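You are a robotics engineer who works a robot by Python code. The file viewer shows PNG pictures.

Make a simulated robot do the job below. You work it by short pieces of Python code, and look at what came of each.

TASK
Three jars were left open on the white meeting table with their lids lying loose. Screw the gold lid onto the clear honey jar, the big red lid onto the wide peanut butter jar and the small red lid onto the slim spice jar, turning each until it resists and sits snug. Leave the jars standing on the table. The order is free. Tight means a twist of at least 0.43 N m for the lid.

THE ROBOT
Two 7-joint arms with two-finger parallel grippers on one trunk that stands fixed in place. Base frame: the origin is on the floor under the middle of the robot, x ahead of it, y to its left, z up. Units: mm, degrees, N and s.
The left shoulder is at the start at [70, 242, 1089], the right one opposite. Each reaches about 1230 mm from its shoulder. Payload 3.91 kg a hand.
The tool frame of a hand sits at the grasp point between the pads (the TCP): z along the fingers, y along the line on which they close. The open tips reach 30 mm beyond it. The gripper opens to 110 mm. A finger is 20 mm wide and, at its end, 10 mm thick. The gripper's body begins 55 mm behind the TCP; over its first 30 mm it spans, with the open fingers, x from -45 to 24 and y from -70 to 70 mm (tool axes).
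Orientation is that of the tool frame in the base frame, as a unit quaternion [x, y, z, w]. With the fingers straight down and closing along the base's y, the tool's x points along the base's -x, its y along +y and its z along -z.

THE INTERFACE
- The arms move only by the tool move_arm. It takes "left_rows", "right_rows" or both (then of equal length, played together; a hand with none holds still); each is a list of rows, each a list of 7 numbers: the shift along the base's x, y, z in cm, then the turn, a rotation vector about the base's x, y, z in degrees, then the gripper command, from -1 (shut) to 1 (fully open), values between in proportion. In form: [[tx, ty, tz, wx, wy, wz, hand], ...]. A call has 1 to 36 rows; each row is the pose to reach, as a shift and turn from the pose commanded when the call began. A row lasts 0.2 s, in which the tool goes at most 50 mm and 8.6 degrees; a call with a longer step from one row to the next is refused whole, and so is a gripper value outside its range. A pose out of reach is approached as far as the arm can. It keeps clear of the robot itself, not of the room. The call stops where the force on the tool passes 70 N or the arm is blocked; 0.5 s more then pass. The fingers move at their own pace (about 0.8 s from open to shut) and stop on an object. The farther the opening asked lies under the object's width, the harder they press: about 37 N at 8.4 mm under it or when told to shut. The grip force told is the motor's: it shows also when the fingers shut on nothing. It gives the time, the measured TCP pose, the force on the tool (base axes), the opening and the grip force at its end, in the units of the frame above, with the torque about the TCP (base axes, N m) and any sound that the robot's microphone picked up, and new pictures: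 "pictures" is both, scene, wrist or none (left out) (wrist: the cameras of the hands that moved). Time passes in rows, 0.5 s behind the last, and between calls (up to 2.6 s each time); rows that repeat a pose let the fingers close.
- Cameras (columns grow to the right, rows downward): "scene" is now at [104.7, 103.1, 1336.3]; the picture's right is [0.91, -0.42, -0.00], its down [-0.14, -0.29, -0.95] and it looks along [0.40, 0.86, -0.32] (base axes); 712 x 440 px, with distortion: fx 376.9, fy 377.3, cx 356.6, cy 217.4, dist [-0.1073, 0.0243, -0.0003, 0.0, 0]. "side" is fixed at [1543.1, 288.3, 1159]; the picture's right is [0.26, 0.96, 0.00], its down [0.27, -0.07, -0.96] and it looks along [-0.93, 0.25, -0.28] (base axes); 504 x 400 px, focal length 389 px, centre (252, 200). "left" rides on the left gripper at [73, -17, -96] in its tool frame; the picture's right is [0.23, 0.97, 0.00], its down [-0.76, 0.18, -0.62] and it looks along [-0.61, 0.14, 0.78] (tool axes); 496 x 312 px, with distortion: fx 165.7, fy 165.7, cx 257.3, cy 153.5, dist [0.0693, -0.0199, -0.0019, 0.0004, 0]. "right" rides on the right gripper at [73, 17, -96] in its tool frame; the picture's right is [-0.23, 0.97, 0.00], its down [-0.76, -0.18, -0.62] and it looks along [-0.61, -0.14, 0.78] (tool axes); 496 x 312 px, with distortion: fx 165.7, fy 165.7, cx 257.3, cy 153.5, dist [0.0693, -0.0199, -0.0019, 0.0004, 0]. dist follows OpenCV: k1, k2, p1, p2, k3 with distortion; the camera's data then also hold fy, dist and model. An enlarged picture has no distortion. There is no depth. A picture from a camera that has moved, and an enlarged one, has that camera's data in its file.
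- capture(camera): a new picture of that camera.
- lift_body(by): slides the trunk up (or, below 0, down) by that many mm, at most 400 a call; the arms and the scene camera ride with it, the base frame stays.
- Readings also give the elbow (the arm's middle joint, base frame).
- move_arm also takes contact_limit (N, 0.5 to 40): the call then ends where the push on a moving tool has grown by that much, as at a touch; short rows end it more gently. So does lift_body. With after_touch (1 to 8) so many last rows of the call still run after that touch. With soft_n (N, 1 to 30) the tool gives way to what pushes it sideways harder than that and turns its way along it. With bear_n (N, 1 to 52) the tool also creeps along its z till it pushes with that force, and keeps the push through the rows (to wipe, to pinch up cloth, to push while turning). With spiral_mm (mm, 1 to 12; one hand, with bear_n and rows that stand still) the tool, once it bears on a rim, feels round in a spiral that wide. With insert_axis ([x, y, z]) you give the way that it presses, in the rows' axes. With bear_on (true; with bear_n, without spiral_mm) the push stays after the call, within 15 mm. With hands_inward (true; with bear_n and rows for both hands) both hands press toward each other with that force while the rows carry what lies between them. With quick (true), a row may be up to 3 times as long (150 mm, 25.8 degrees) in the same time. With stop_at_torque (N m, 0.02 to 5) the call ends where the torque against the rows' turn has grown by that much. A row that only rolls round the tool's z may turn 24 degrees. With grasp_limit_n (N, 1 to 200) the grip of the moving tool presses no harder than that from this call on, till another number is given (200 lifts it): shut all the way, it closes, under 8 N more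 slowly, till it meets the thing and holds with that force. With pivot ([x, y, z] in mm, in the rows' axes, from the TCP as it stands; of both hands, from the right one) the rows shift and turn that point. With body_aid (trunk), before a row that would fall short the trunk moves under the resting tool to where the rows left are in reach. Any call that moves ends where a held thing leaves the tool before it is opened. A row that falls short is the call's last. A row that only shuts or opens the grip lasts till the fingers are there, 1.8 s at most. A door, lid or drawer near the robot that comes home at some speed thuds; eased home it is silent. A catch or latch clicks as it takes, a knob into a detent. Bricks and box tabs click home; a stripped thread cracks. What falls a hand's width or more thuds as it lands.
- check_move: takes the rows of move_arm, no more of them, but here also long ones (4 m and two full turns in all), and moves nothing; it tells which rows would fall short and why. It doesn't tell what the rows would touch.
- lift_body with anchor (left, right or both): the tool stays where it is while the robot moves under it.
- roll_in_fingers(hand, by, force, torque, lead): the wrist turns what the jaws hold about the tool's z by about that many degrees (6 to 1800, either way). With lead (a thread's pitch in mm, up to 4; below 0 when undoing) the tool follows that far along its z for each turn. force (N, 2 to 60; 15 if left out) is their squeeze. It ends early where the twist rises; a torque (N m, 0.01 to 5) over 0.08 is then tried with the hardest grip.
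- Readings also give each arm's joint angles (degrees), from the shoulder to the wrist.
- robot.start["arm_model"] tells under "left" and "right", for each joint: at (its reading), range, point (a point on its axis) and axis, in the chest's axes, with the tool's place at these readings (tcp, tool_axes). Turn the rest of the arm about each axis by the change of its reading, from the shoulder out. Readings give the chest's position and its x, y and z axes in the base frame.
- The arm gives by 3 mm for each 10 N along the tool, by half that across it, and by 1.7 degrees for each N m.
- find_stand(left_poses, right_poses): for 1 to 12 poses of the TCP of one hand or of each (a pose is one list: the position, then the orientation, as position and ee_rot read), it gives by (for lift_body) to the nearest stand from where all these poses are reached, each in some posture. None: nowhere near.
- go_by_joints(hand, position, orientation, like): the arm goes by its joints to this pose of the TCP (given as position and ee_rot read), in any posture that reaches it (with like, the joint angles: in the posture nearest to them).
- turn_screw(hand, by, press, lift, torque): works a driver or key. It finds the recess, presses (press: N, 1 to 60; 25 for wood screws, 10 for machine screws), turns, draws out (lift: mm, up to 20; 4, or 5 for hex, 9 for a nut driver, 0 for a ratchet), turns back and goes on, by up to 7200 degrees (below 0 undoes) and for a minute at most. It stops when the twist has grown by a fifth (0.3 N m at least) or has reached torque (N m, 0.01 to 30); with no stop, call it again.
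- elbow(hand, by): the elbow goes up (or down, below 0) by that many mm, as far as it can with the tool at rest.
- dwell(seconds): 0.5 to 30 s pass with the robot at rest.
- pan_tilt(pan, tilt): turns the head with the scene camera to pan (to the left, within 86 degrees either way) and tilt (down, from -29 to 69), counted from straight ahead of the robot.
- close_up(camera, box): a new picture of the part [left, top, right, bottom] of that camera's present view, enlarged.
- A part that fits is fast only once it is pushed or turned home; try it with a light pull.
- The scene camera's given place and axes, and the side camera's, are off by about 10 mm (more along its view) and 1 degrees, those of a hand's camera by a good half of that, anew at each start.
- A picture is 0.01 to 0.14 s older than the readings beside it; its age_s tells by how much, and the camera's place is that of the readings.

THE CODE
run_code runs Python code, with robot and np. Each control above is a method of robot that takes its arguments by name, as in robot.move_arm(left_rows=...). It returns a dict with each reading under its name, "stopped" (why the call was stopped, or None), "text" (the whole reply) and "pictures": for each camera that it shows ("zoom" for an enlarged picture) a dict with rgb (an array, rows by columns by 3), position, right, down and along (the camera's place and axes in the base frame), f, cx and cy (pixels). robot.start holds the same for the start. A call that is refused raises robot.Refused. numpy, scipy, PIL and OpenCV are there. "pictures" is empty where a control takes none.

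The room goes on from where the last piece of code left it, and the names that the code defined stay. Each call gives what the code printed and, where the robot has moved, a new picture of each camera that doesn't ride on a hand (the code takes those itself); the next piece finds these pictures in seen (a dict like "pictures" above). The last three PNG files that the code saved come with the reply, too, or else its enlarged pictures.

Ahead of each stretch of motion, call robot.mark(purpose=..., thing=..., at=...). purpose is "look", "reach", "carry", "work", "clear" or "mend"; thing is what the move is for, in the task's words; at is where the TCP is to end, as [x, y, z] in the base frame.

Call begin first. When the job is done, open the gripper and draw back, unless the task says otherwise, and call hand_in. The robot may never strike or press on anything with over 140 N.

Request:
begin()

```text
The code runs in /workdir/runs/start0.
time: 0.0
left_position: [442.4, 596.7, 1018.3]
left_ee_rot: [0.0, 1.0, 0.0, 0.0]
left_wrist_force: [0.0, 0.9, 0.8]
left_wrist_torque: [0.02, 0.0, -0.01]
left_width: 110.2
left_finger_force: 0.1
left_joint angles: [-35.7, 75.4, 60.6, 128.7, 95.3, -115.8, 28.6]
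left_elbow: [23.3, 774.8, 992.6]
right_position: [634.8, 85.8, 1003.7]
right_ee_rot: [-0.001, 1.0, -0.001, -0.002]
right_wrist_force: [0.0, -1.1, -0.6]
right_wrist_torque: [-0.02, -0.01, 0.0]
right_width: 110.1
right_finger_force: 0.0
right_joint angles: [86.1, 20.7, -73.2, 110.7, -88.3, 105.5, -90.4]
right_elbow: [587.1, -399.7, 1067.1]
trunk travel left (down, up): [-534.0, 406.0]
chest position: [7.1, 4.2, 1087.6]
chest axes: [[1.0, 0.0004, -0.007], [-0.0004, 1.0, -0.0042], [0.007, 0.0042, 1.0]]
head pan, tilt: [65.0, 18.3]
at 0 s; pictures: scene, side
```

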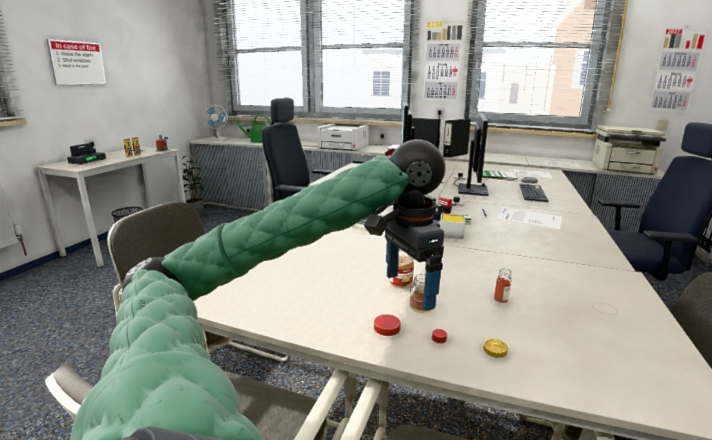

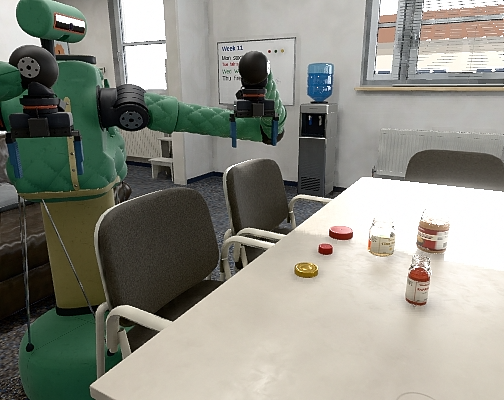

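```python
import json
from PIL import Image
print(robot.start.keys())
print(robot.start['arm_model'])
for k,v in robot.start['pictures'].items():
    print(k,{a:b for a,b in v.items() if a!='rgb'})
r=robot.close_up(camera='side',box=[280,190,470,330]); Zs=r['pictures']['zoom']; print(r['text'])
Image.fromarray(Zs['rgb']).save('zs.png')
r=robot.close_up(camera='scene',box=[350,235,550,375]); Zc=r['pictures']['zoom']; print(r['text'])
Image.fromarray(Zc['rgb']).save('zc.png')
r=robot.capture(camera='left'); L0=r['pictures']['left']; print(r['text'])
Image.fromarray(L0['rgb']).save('l0.png')
```

```text
dict_keys(['stopped', 'text', 'time', 'left_position', 'left_ee_rot', 'left_wrist_force', 'left_wrist_torque', 'left_width', 'left_finger_force', 'left_joint angles', 'left_elbow', 'right_position', 'right_ee_rot', 'right_wrist_force', 'right_wrist_torque', 'right_width', 'right_finger_force', 'right_joint angles', 'right_elbow', 'trunk travel left (down, up)', 'chest position', 'chest axes', 'head pan, tilt', 'pictures', 'arm_model'])
{'left': {'at': [-35.66, 75.37, 60.58, 128.65, 95.28, -115.85, 28.64], 'range': [[-66.0, 170.0], [-23.0, 147.0], [-147.0, 147.0], [2.0, 144.0], [-164.0, 164.0], [-115.0, 115.0], [-172.0, 172.0]], 'point': [[62.4, 151.3, 1.8], [62.4, 238.0, 2.2], [38.7, 395.1, -30.6], [16.5, 769.8, -92.1], [158.1, 733.5, -17.8], [424.3, 586.1, 132.6], [425.0, 586.5, 77.6]], 'axis': [[0.0, -1.0, -0.0042], [0.8165, 0.0024, -0.5773], [0.1458, -0.9684, 0.2022], [0.4369, -0.1203, -0.8914], [-0.7842, 0.4344, -0.443], [-0.4789, -0.8778, -0.013], [-0.0132, -0.0077, 0.9999]], 'slides': [False, False, False, False, False, False, False], 'tcp': [426.8, 587.5, -57.4], 'tool_axes': [[-0.9999, -0.0003, -0.0132], [-0.0004, 1.0, 0.0077], [0.0132, 0.0077, -0.9999]]}, 'right':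 {'at': [86.12, 20.71, -73.23, 110.67, -88.31, 105.51, -90.41], 'range': [[-66.0, 170.0], [-23.0, 147.0], [-147.0, 147.0], [2.0, 144.0], [-164.0, 164.0], [-115.0, 115.0], [-172.0, 172.0]], 'point': [[62.4, -160.4, 0.5], [62.4, -247.0, 0.1], [213.8, -304.4, -9.3], [580.5, -404.9, -21.3], [618.0, -251.9, 24.1], [619.1, 74.6, 117.2], [619.8, 75.0, 62.2]], 'axis': [[0.0, -1.0, -0.0042], [-0.0607, 0.0041, -0.9981], [0.9337, -0.3534, -0.0582], [-0.0438, -0.2739, 0.9608], [0.003, 0.9617, 0.2743], [-0.9999, 0.0068, -0.0129], [0.013, 0.007, -0.9999]], 'slides': [False, False, False, False, False, False, False], 'tcp': [621.5, 75.9, -72.8], 'tool_axes': [[-0.9999, -0.0004, -0.013], [-0.0005, 1.0, 0.007], [0.013, 0.007, -0.9999]]}}
scene {'position': array([ 104.7,  103.1, 1336.3]), 'right': array([ 0.9068, -0.4216, -0.0046]), 'down': array([-0.1391, -0.2888, -0.9472]), 'along': array([ 0.398 ,  0.8596, -0.3205]), 'f': 376.9, 'cx': 356.6, 'cy': 217.4, 'fy': 377.3, 'dist': array([-0.1073,  0.0243, -0.0003,  0.    ,  0.    ]), 'model': 'radial', 'age_s': 0.027}
right {'position': array([ 563.2,  100.6, 1101.3]), 'right': array([ 2.265e-01,  9.740e-01, -8.000e-04]), 'down': array([ 0.7632, -0.177 ,  0.6215]), 'along': array([ 0.6052, -0.1414, -0.7834]), 'f': 165.7, 'cx': 257.3, 'cy': 153.5, 'fy': 165.7, 'dist': array([ 0.0693, -0.0199, -0.0019,  0.0004,  0.    ]), 'model': 'radial', 'age_s': 0.04}
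left {'position': array([ 367.9,  579.2, 1115.8]), 'right': array([-0.2277,  0.9738,  0.    ]), 'down': array([0.7616, 0.178 , 0.6231]), 'along': array([ 0.6067,  0.1418, -0.7822]), 'f': 165.7, 'cx': 257.3, 'cy': 153.5, 'fy': 165.7, 'dist': array([ 0.0693, -0.0199, -0.0019,  0.0004,  0.    ]), 'model': 'radial', 'age_s': 0.046}
side {'position': array([1543.1,  288.3, 1159. ]), 'right': array([0.2639, 0.9646, 0.    ]), 'down': array([ 0.2715, -0.0743, -0.9596]), 'along': array([-0.9256,  0.2532, -0.2815]), 'f': 388.6, 'cx': 252.0, 'cy': 200.0, 'age_s': 0.048}
2.65 times; it has an f, cx and cy of its own
3.00 times; it has an f, cx and cy of its own
taken
at 0 s; pictures: zs.png, zc.png, l0.png
```

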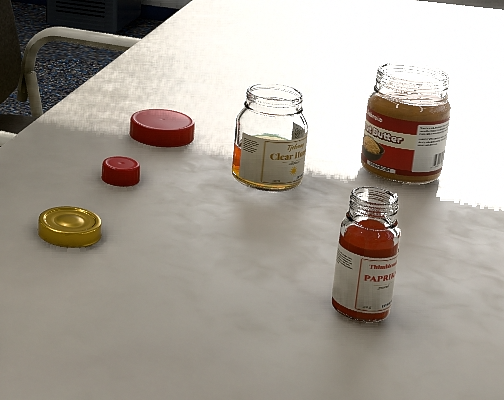

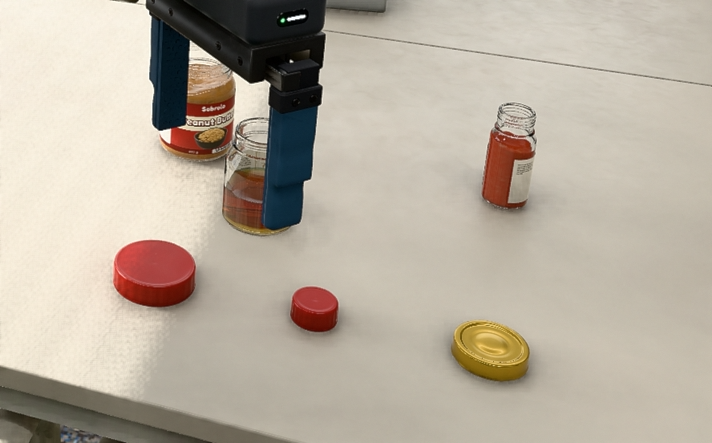

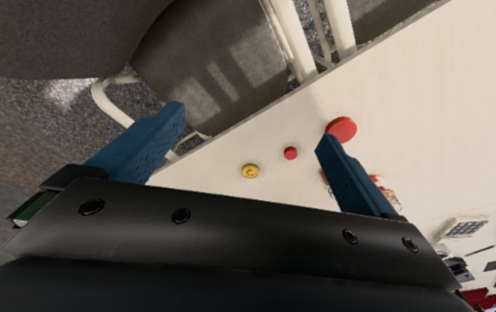

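```python
import cv2
from scipy.spatial.transform import Rotation as Rot
def ray(c,u,v):
    fy=c.get('fy',c['f'])
    if c.get('dist') is not None and np.any(np.array(c['dist'])!=0):
        K=np.array([[c['f'],0,c['cx']],[0,fy,c['cy']],[0,0,1]])
        p=cv2.undistortPoints(np.array([[[u,v]]],float),K,np.array(c['dist'],float))[0,0]
    else: p=np.array([(u-c['cx'])/c['f'],(v-c['cy'])/fy])
    d=np.array(c['right'])*p[0]+np.array(c['down'])*p[1]+np.array(c['along'])
    return np.array(c['position'],float),d/np.linalg.norm(d)
def proj(c,P):
    P=np.atleast_2d(P)-np.array(c['position'])
    q=np.stack([P@c['right'],P@c['down'],P@c['along']],1)
    K=np.array([[c['f'],0,c['cx']],[0,c.get('fy',c['f']),c['cy']],[0,0,1]],float)
    d=np.array(c['dist'],float) if c.get('dist') is not None else np.zeros(5)
    return cv2.projectPoints(q,np.zeros(3),np.zeros(3),K,d)[0][:,0]
def onz(c,u,v,z):
    o,d=ray(c,u,v); return o+d*(z-o[2])/d[2]
def tri(*obs):
    A=np.zeros((3,3));b=np.zeros(3);rs=[ray(*o) for o in obs]
    for o,d in rs:
        M=np.eye(3)-np.outer(d,d);A+=M;b+=M@o
    P=np.linalg.solve(A,b)
    return P,[round(float(np.linalg.norm(np.cross(P-o,d))),1) for o,d in rs]
np.set_printoptions(precision=2,suppress=True)
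print({a:b for a,b in Zs.items() if a!='rgb'})
for n,a,b in [('bigred top',(162,119),(155,261)),('small top',(121,163),(315,298)),('gold top',(70,218),(491,343)),('spice top',(374,195),(516,109)),('honey top',(274,93),(255,127)),('pb top',(412,73),(202,57))]:
    print(n,tri((Zs,*a),(Zc,*b)))
print(tri((Zs,70,218),(Zc,491,343),(L0,250,171)))
print(tri((Zs,121,163),(Zc,315,298),(L0,290,153)))
def zoom(cam,box,name=None,up=1):
    z=robot.close_up(camera=cam,box=box)['pictures']['zoom']
    if name:
        im=Image.fromarray(z['rgb'])
        if up!=1: im=im.resize((im.width*up,im.height*up),Image.BICUBIC)
        im.save(name)
    return z
S1=zoom('side',[360,200,460,280],'a.png',2)
S2=zoom('side',[285,215,369,282],'b.png',2)
S3=zoom('side',[378,245,462,312],'c.png',2)
```

```text
{'position': array([1543.1,  288.3, 1159. ]), 'right': array([0.26, 0.96, 0.  ]), 'down': array([ 0.27, -0.07, -0.96]), 'along': array([-0.93,  0.25, -0.28]), 'f': 1030.9, 'cx': -74.3, 'cy': 40.8, 'age_s': 0.048}
bigred top (array([541.26, 848.31, 743.83]), [6.5, 6.5])
small top (array([641.07, 748.88, 740.42]), [5.6, 5.6])
gold top (array([739.93, 648.79, 735.29]), [3.2, 3.2])
spice top (array([927.97, 819.78, 823.97]), [5.4, 5.4])
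honey top (array([677.26, 898.75, 819.26]), [9.1, 9.1])
pb top (array([ 702.89, 1039.31,  833.77]), [5.6, 5.6])
(array([739.45, 646.08, 735.44]), [2.3, 5.2, 4.4])
(array([639.94, 745.54, 739.52]), [3.4, 8.5, 6.2])
at 0 s; pictures: a.png, b.png, c.png
```

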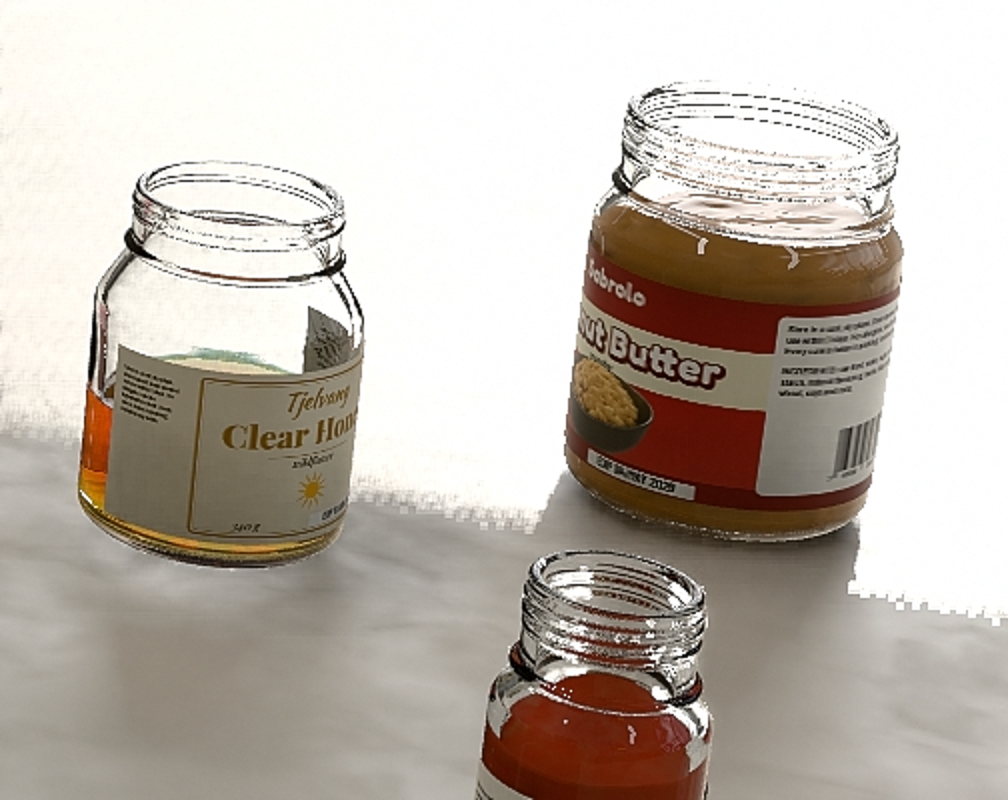

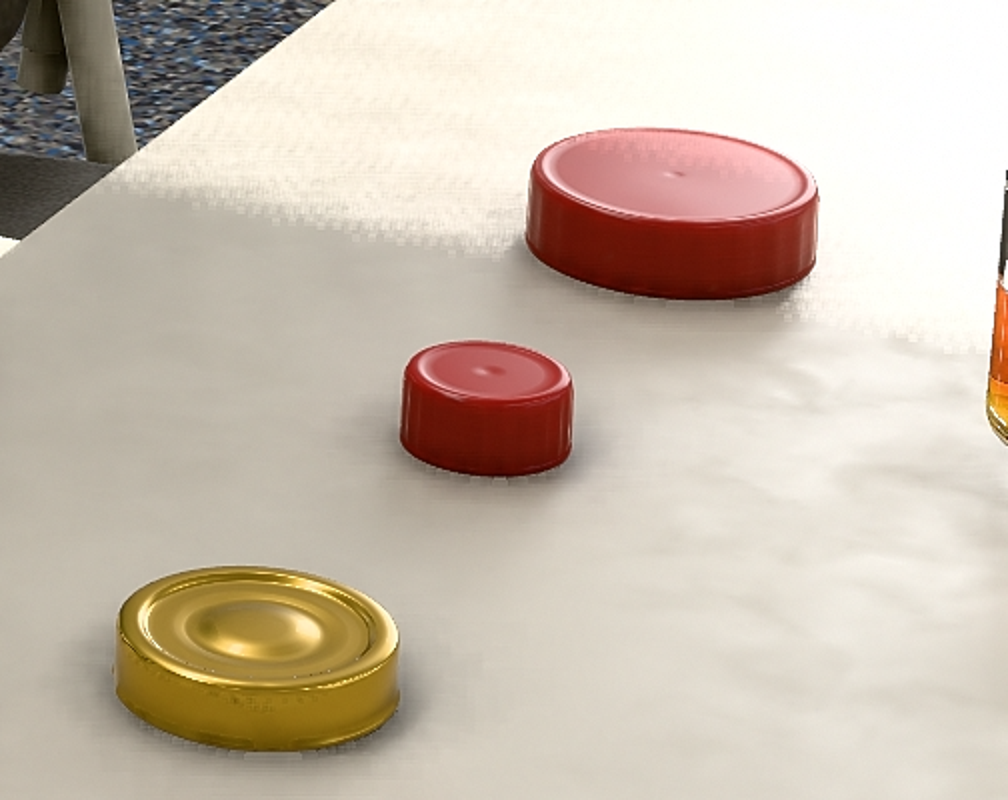

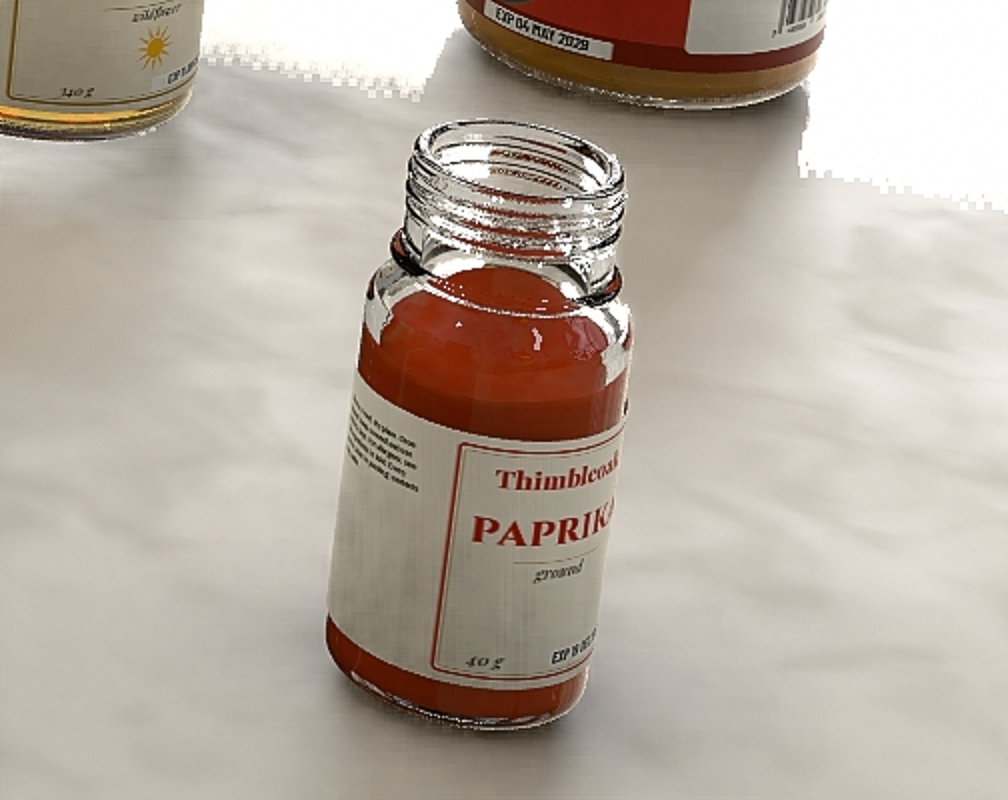

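```python
SC=robot.start['pictures']['scene']; SD=robot.start['pictures']['side']
for p in [(92,386),(240,273),(357,178)]: print('edge side',onz(SD,*p,720))
for p in [(200,318),(400,375),(600,431)]: print('edge scene',onz(SC,*p,720))
def qdown(yaw): return (Rot.from_euler('z',yaw,degrees=True)*Rot.from_quat([0,1,0,0])).as_quat()
for n,p in [('honey',[677,899,840]),('pb',[703,1039,850]),('pb hi',[703,1039,890]),('spice',[928,820,840]),('spice hi',[928,820,880]),('gold',[740,648,752])]:
    r=robot.find_stand(left_poses=[list(p)+list(qdown(0))]); print(n,r['text'])
    d=(np.array(p)-robot.start['left_position'])/10
    print('   ',robot.check_move(left_rows=[[*d,0,0,0,1]])['text'])
A=zoom('side',[215,85,299,152],'a.png',2)
B=zoom('scene',[365,235,484,315],'b.png',2)
Image.fromarray(robot.start['pictures']['right']['rgb']).resize((992,624)).save('c.png')
```

```text
edge side [1007.21  181.92  720.  ]
edge side [703.87 487.43 720.  ]
edge side [-137.48 1289.39  720.  ]
edge scene [  75.93 1127.22  720.  ]
edge scene [483.23 687.04 720.  ]
edge scene [749.81 368.1  720.  ]
honey by: 0.0
    every row is in reach
pb by: None
    every row is in reach
pb hi by: None
    every row is in reach
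spice by: None
    left hand would fall short: row 1 (row 1: joint 1, 5 at its end (1 is at the shoulder); short by 45.0 mm and 0.0 degrees; another posture of the arm reaches the last pose; with body_aid the robot looks for a place from which the rows are in reach)
spice hi by: None
    left hand would fall short: row 1 (row 1: joint 1, 5 at its end (1 is at the shoulder); short by 32.0 mm and 0.0 degrees; another posture of the arm reaches the last pose; with body_aid the robot looks for a place from which the rows are in reach)
gold by: 0.0
    every row is in reach
at 0 s; pictures: scene, side, a.png, b.png, c.png
```

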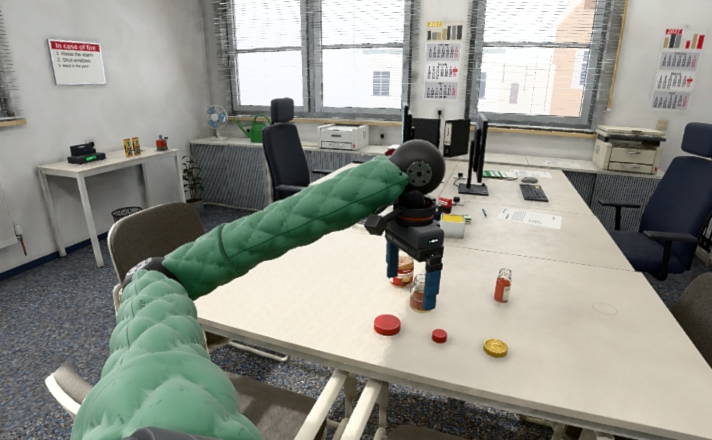

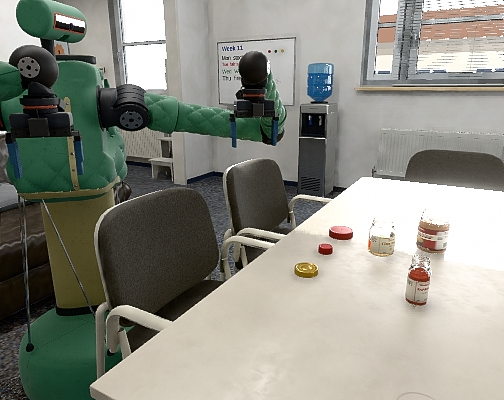

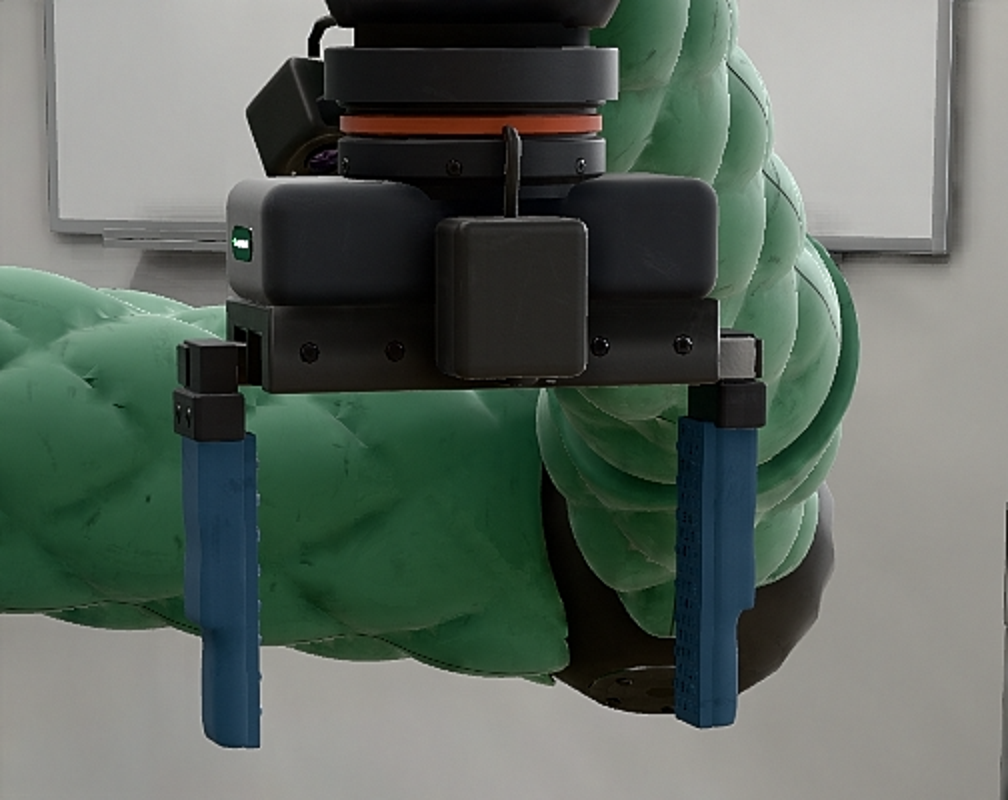

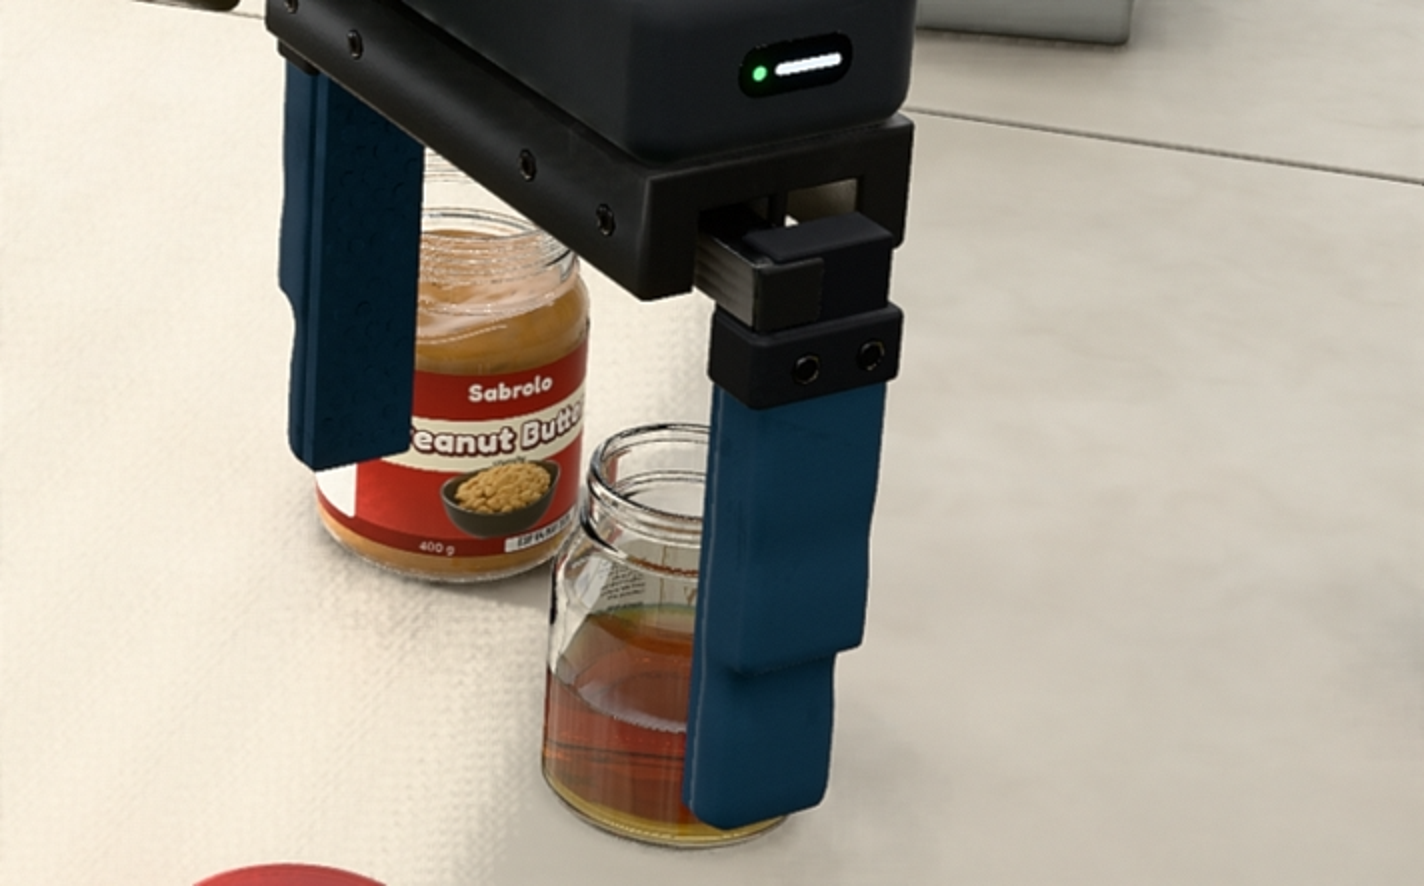

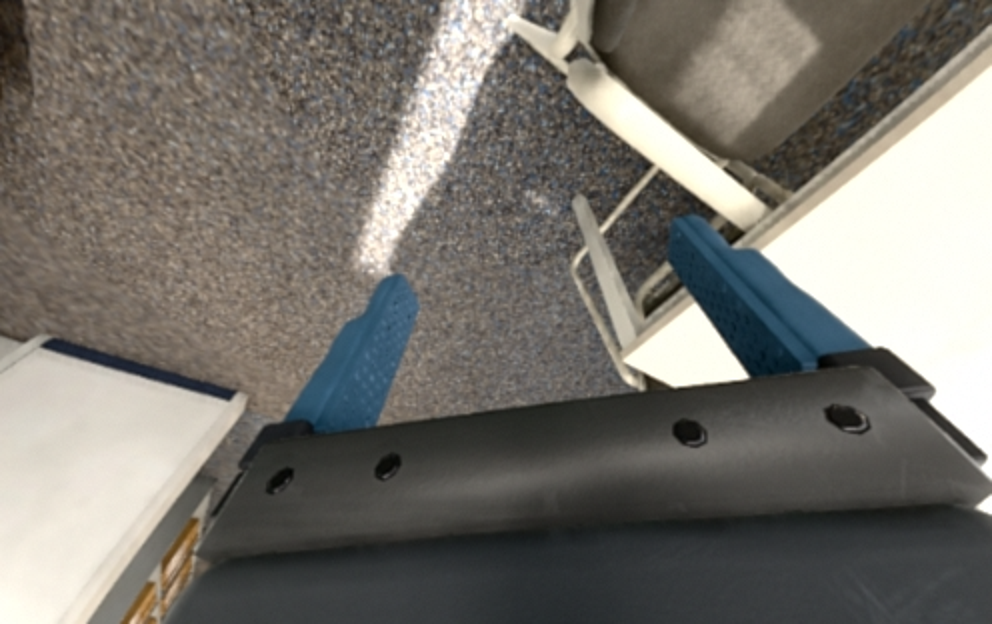

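```python
C1=zoom('scene',[360,290,479,364],'a.png',2)
C2=zoom('scene',[425,262,575,362],'b.png',2)
L1=zoom('left',[225,100,375,194],'c.png',2)
for z in (A,B,C1,C2,L1,S1,S2,S3): print(z['rgb'].shape,z['f'],z['cx'],z['cy'],z['position'])
P=np.array(robot.start['left_position'])
for dx,dy in [(10,-55),(-10,-55),(10,55),(-10,55)]:
    q=P+[dx,dy,-30]; print(dx,dy,proj(A,q)*2,proj(B,q)*2,proj(L1,q)*2,proj(L0,q))
```

```text
(400, 504, 3) 2320.2 222.1 686.6 [1543.1  288.3 1159. ]
(443, 712, 3) 2037.0 -18.1 -95.0 [ 104.7  103.1 1336.3]
(443, 712, 3) 2144.7 -11.8 -414.6 [ 104.7  103.1 1336.3]
(443, 712, 3) 1552.0 -259.2 -184.5 [ 104.7  103.1 1336.3]
(312, 496, 3) 553.4 110.8 176.8 [ 367.9  579.2 1115.8]
(400, 504, 3) 1943.2 -538.0 0.0 [1543.1  288.3 1159. ]
(400, 504, 3) 2320.2 -195.8 -89.6 [1543.1  288.3 1159. ]
(400, 504, 3) 2320.2 -751.0 -268.7 [1543.1  288.3 1159. ]
10 -55 [[264.64 747.94]] [[821.45 814.58]] [[-202.02  188.24]] [[193.17 128.41]]
-10 -55 [[246.08 736.  ]] [[713.11 845.81]] [[-202.77   46.97]] [[192.81 106.82]]
10 55 [[697.29 730.1 ]] [[447.18 503.54]] [[574.07 338.6 ]] [[310.45 151.21]]
-10 55 [[672.31 718.72]] [[349.02 527.16]] [[636.54 224.35]] [[320.11 133.89]]
at 0 s; pictures: a.png, b.png, c.png
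```

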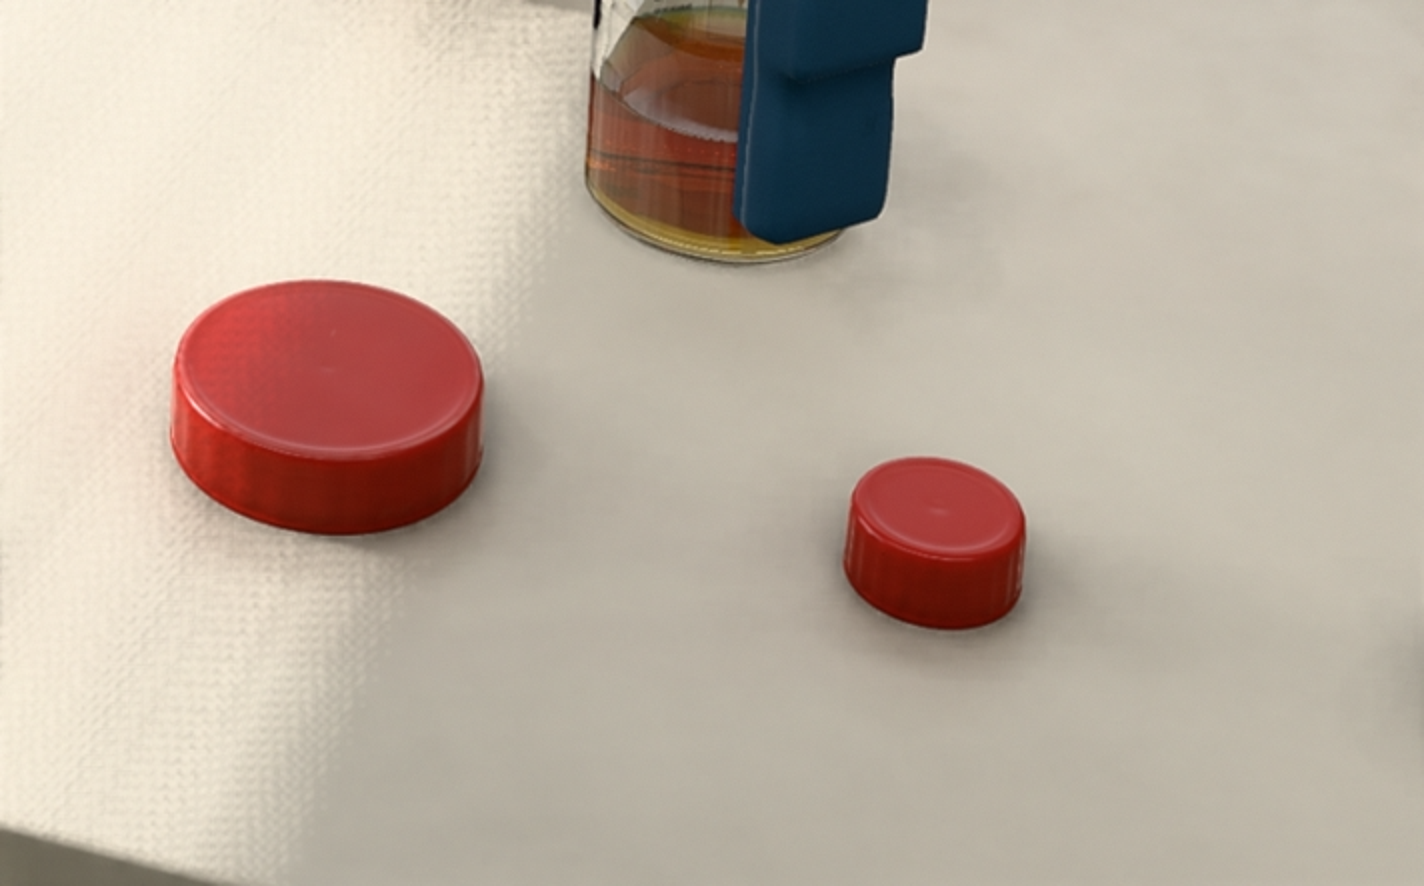

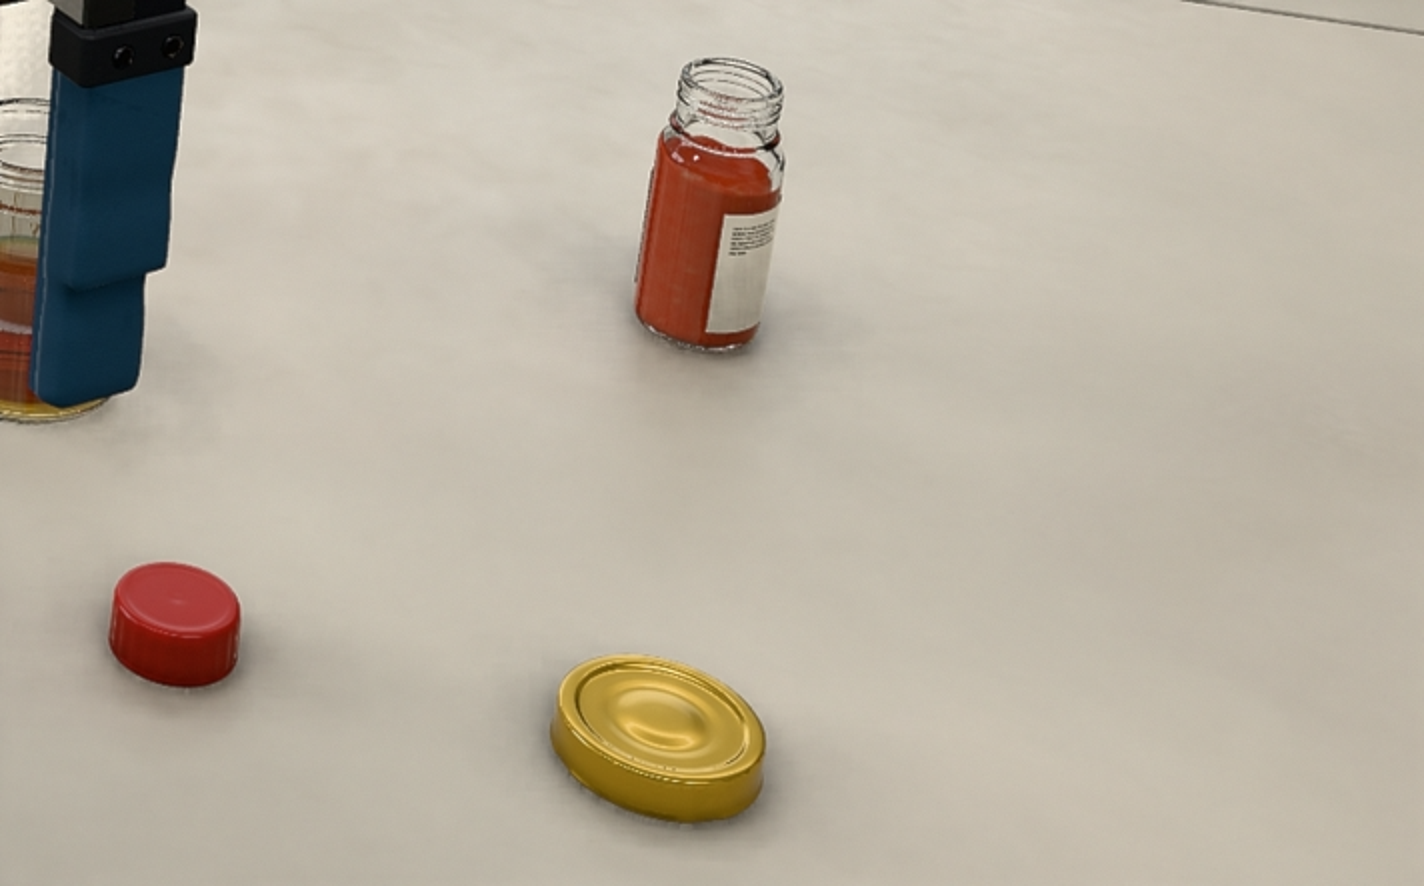

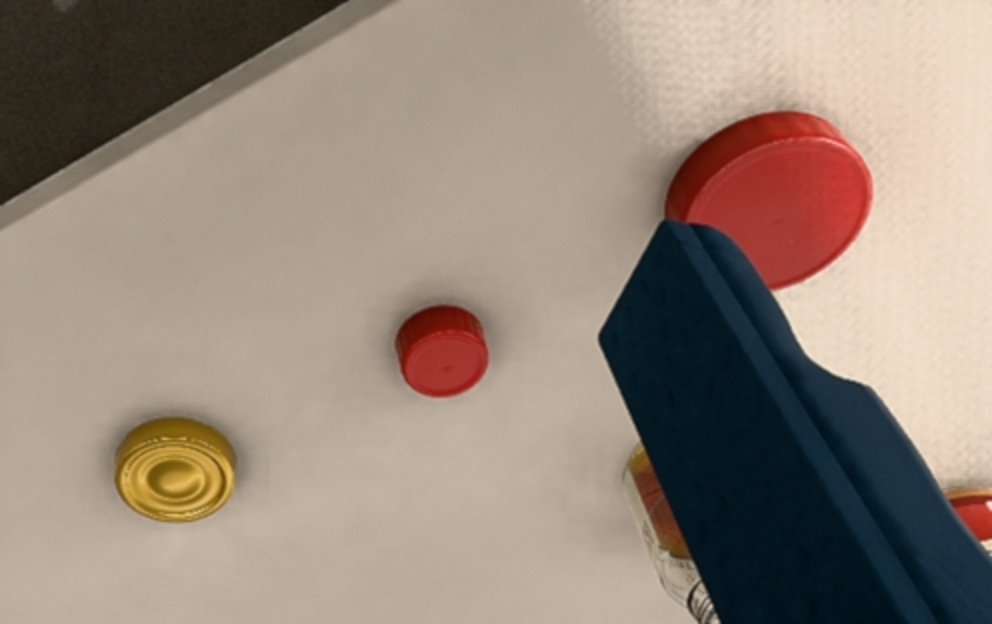

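```python
from scipy.optimize import least_squares
def corr(c,e):
    M=np.stack([c['right'],c['down'],c['along']],1)
    U,_,Vt=np.linalg.svd(M);M=U@Vt
    M2=M@Rot.from_rotvec(np.radians(e[3:])).as_matrix()
    d={k:v for k,v in c.items()}; d['position']=np.array(c['position'])+M@e[:3]
    d['right'],d['down'],d['along']=M2.T; return d
def pj(c,P):
    if c.get('dist') is not None and np.any(np.array(c['dist'])!=0): return proj(c,P)
    P=np.atleast_2d(P)-c['position']; z=P@c['along']
    return np.stack([c['cx']+c['f']*(P@c['right'])/z,c['cy']+c['f']*(P@c['down'])/z],1)
TH=np.linspace(0,2*np.pi,181)
def circ(x,y,z,r): return np.stack([x+r*np.cos(TH),y+r*np.sin(TH),z+0*TH],1)
def sdist(poly,pts):
    out=[]
    a=poly[:-1];b=poly[1:];ab=b-a;L=(ab**2).sum(1);cen=a.mean(0)
    for p in pts:
        t=np.clip(((p-a)*ab).sum(1)/L,0,1);q=a+ab*t[:,None];d=np.linalg.norm(q-p,axis=1);i=d.argmin()
        n=np.array([ab[i,1],-ab[i,0]]);n/=np.linalg.norm(n)
        if n@(q[i]-cen)<0:n=-n
        out.append(n@(p-q[i]))
    return np.array(out)
def px(p,up=2): return (np.array(p,float)+0.5)/up-0.5
X0=dict(zt=[720],side=[0]*6,scene=[0]*6,left=[0]*6,
 big=[541,848,38,22],small=[641,749,20,20],gold=[740,649,30,14],
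 honey=[677,899,27,98,35],pb=[703,1039,35,112,42],spice=[928,820,17,102,22])
KP=[('side',A,P+[10,-55,-30],(259,746)),('side',A,P+[10,55,-30],(700,727)),('side',A,P+[-10,55,-30],(677,718)),
    ('scene',B,P+[-10,55,-30],(315,470)),('scene',B,P+[10,55,-30],(411,450)),('scene',B,P+[-10,-55,-30],(682,803)),
    ('left',L1,P+[10,55,-30],(598,338)),('left',L1,P+[-10,55,-30],(664,220))]
CEN=[('side',S2,'big',(676,175)),('side',S2,'small',(488,371)),('side',S2,'gold',(259,627)),
     ('scene',C1,'big',(329,370)),('scene',C1,'small',(938,509)),('scene',C2,'gold',(661,716)),
     ('left',L1,'big',(776,221)),('left',L1,'small',(447,369)),('left',L1,'gold',(176,480))]
CIR=[('side',S2,'big','top',[(645,127)]),('side',S2,'big','bot',[(526,240),(600,286),(700,299),(780,289),(816,258)]),
('side',S2,'small','top',[(480,340)]),('side',S2,'small','bot',[(400,438),(440,467),(500,476),(550,468),(571,447)]),
('side',S2,'gold','top',[(240,566)]),('side',S2,'gold','bot',[(116,695),(180,737),(275,751),(360,738),(399,702)]),
('scene',C1,'big','top',[(320,279)]),('scene',C1,'big','bot',[(171,440),(230,510),(335,534),(430,512),(483,450)]),
('scene',C1,'small','top',[(928,457)]),('scene',C1,'small','bot',[(843,570),(880,613),(950,629),(1000,617),(1023,588)]),
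('scene',C2,'gold','top',[(630,654)]),('scene',C2,'gold','bot',[(551,738),(600,795),(690,822),(740,814),(762,785)]),
('scene',C2,'spice','top',[(725,57),(680,77),(783,86)]),('scene',C2,'spice','bot',[(636,315),(665,343),(710,352),(750,343)]),
('side',S3,'spice','top',[(500,119),(414,150),(624,180)]),('side',S3,'spice','bot',[(326,650),(380,703),(490,731),(560,718),(585,690)]),
('side',S1,'honey','top',[(225,161),(135,190),(344,205)]),('side',S1,'honey','bot',[(78,505),(140,552),(230,568),(310,560),(349,530)]),
('side',S1,'pb','top',[(730,80),(627,105),(898,140)]),('side',S1,'pb','bot',[(565,460),(640,518),(760,540),(830,532),(860,505)]),
('scene',B,'honey','top',[(680,424),(590,470)]),('scene',B,'honey','bot',[(542,770),(600,828),(690,848),(770,828)]),
('scene',B,'pb','bot',[(316,510),(380,568),(470,582),(540,568)])]
def unpack(x):
    d={};i=0
    for k,v in X0.items(): d[k]=x[i:i+len(v)];i+=len(v)
    return d
def ocirc(d,o,w):
    v=d[o];zt=d['zt'][0]
    if len(v)==4: return circ(v[0],v[1],zt+(v[3] if w=='top' else 0),v[2]-(0.8 if w=='top' else 0))
    return circ(v[0],v[1],zt+v[3],v[2]) if w=='top' else circ(v[0],v[1],zt+2,v[4])
EXTRA=[]
def res(x):
    d=unpack(x);r=[]
    r+=list(d['side']/np.array([7,7,10,.7,.7,.7]))+list(d['scene']/np.array([7,7,10,.7,.7,.7]))+list(d['left']/np.array([4,4,5,.4,.4,.4]))
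    for cam,im,Pw,p in KP: r+=list((pj(corr(im,d[cam]),Pw)[0]-px(p))/2)
    for cam,im,o,p in CEN: r+=list((pj(corr(im,d[cam]),np.array([d[o][0],d[o][1],d['zt'][0]+d[o][3]-.5]))[0]-px(p))/1)
    for cam,im,o,w,ps in CIR: r+=list(sdist(pj(corr(im,d[cam]),ocirc(d,o,w)),px(ps))/1.2)
    for f in EXTRA: r+=list(f(d))
    return np.array(r)
def solve():
    global D
    s=least_squares(res,np.concatenate([np.array(v,float) for v in X0.values()]),loss='soft_l1')
    D=unpack(s.x); sd=unpack(np.sqrt(np.diag(np.linalg.inv(s.jac.T@s.jac))))
    for k in D: print(k,D[k],'+-',sd[k])
    print('rms',np.sqrt((s.fun**2).mean()),'max',np.abs(s.fun).max()); return s
s=solve()
AM=robot.start['arm_model']
def fk(hand,q,st,full=False):
    m=AM[hand];R=np.eye(3);t=np.zeros(3);pts=[]
    for i in range(7):
        a=np.array(m['axis'][i]);a=a/np.linalg.norm(a);p=np.array(m['point'][i])
        pts.append(R@p+t)
        Ri=Rot.from_rotvec(a*np.radians(q[i]-m['at'][i])).as_matrix()
        t=t+R@(p-Ri@p);R=R@Ri
    Cx=np.array(st['chest axes']).T;c=np.array(st['chest position'])
    T=Cx@(R@np.array(m['tcp'])+t)+c;O=Cx@R@np.array(m['tool_axes']).T
    return (T,O,np.array(pts)@Cx.T+c) if full else (T,O)
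for h in ('left','right'): print(fk(h,AM[h]['at'],robot.start,True))
```

```text
zt [720.92] +- [1.9]
side [ 0.3  -1.56  3.37 -0.08 -0.04  0.14] +- [5.08 2.78 7.89 0.12 0.25 0.11]
scene [ 1.81  4.02 14.38 -0.68  0.32 -0.75] +- [3.07 1.94 4.75 0.11 0.25 0.16]
left [ 0.16  0.14  8.52  0.12 -0.19 -0.05] +- [1.3  0.85 2.55 0.21 0.23 0.27]
big [546.08 840.55  36.15  18.89] +- [1.65 1.67 0.38 0.53]
small [644.49 741.9   19.47  17.28] +- [1.94 1.3  0.29 0.45]
gold [743.34 643.45  29.21  13.2 ] +- [2.51 1.39 0.36 0.49]
honey [686.79 886.33  26.93  94.24  34.26] +- [2.47 2.08 0.6  0.98 0.56]
pb [ 705.2  1032.73   33.71  109.3    37.85] +- [2.88 2.96 0.55 1.03 0.47]
spice [929.26 813.51  16.77  99.34  21.37] +- [3.84 2.34 0.3  0.83 0.39]
rms 0.6947691393851406 max 2.773794793078971
(array([ 433.26,  591.63, 1024.74]), array([[-1.  , -0.  ,  0.01],
       [-0.  ,  1.  ,  0.  ],
       [-0.01,  0.  , -1.  ]]), array([[  69.45,  155.53, 1088.33],
       [  69.42,  242.23, 1088.36],
       [  45.43,  399.19, 1055.07],
       [  22.65,  773.62,  992.15],
       [ 164.78,  737.69, 1065.61],
       [ 432.09,  591.03, 1214.77],
       [ 432.41,  591.2 , 1159.76]]))
(array([ 628.06,   80.04, 1010.13]), array([[-1.  , -0.  ,  0.01],
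       [-0.  ,  1.  ,  0.  ],
       [-0.01,  0.  , -1.  ]]), array([[  69.57, -156.17, 1088.34],
       [  69.6 , -242.77, 1088.3 ],
       [ 220.96, -300.15, 1078.08],
       [ 587.61, -400.56, 1063.94],
       [ 625.37, -247.35, 1108.43],
       [ 626.99,   79.54, 1200.15],
       [ 627.31,   79.71, 1145.15]]))
at 0 s; pictures: none, as the robot has not moved
```

```python
robot.mark(purpose='look',thing='jars and lids on the white meeting table',at=list(robot.start['left_position']))
r=robot.pan_tilt(pan=42,tilt=34); ST=r; print(r['text']); SC2=r['pictures']['scene']
Image.fromarray(SC2['rgb']).resize((1424,880),Image.BICUBIC).save('a.png')
S4=zoom('side',[70,140,330,346],'b.png',2)
print(robot.check_move(left_rows=[[10,0,0,0,0,0,1]]))
L2=zoom('left',[150,70,370,208],'c.png',2)
```

```text
time: 1.3
left_position: [442.7, 596.5, 1018.7]
left_ee_rot: [0.0, 1.0, -0.001, -0.001]
left_wrist_force: [-1.0, 0.0, 0.2]
left_wrist_torque: [0.03, 0.0, -0.01]
left_width: 110.2
left_finger_force: 0.1
left_joint angles: [-35.6, 75.4, 60.6, 128.6, 95.4, -115.9, 28.7]
left_elbow: [21.9, 774.1, 994.6]
right_position: [634.7, 85.5, 1003.7]
right_ee_rot: [-0.001, 1.0, -0.001, -0.002]
right_wrist_force: [0.3, 0.0, -0.3]
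right_wrist_torque: [0.02, 0.02, 0.01]
right_width: 110.1
right_finger_force: 0.1
right_joint angles: [86.1, 20.7, -73.2, 110.7, -88.3, 105.6, -90.4]
right_elbow: [587.1, -399.7, 1067.1]
trunk travel left (down, up): [-534.0, 406.0]
chest position: [7.1, 4.2, 1087.6]
chest axes: [[1.0, 0.0, -0.007], [0.0, 1.0, -0.0041], [0.007, 0.0041, 1.0]]
head pan, tilt: [42.0, 34.1]
{'stopped': None, 'text': 'every row is in reach', 'every row is in reach': '', 'pictures': {}}
at 1 s; pictures: scene, side, a.png, b.png, c.png
```

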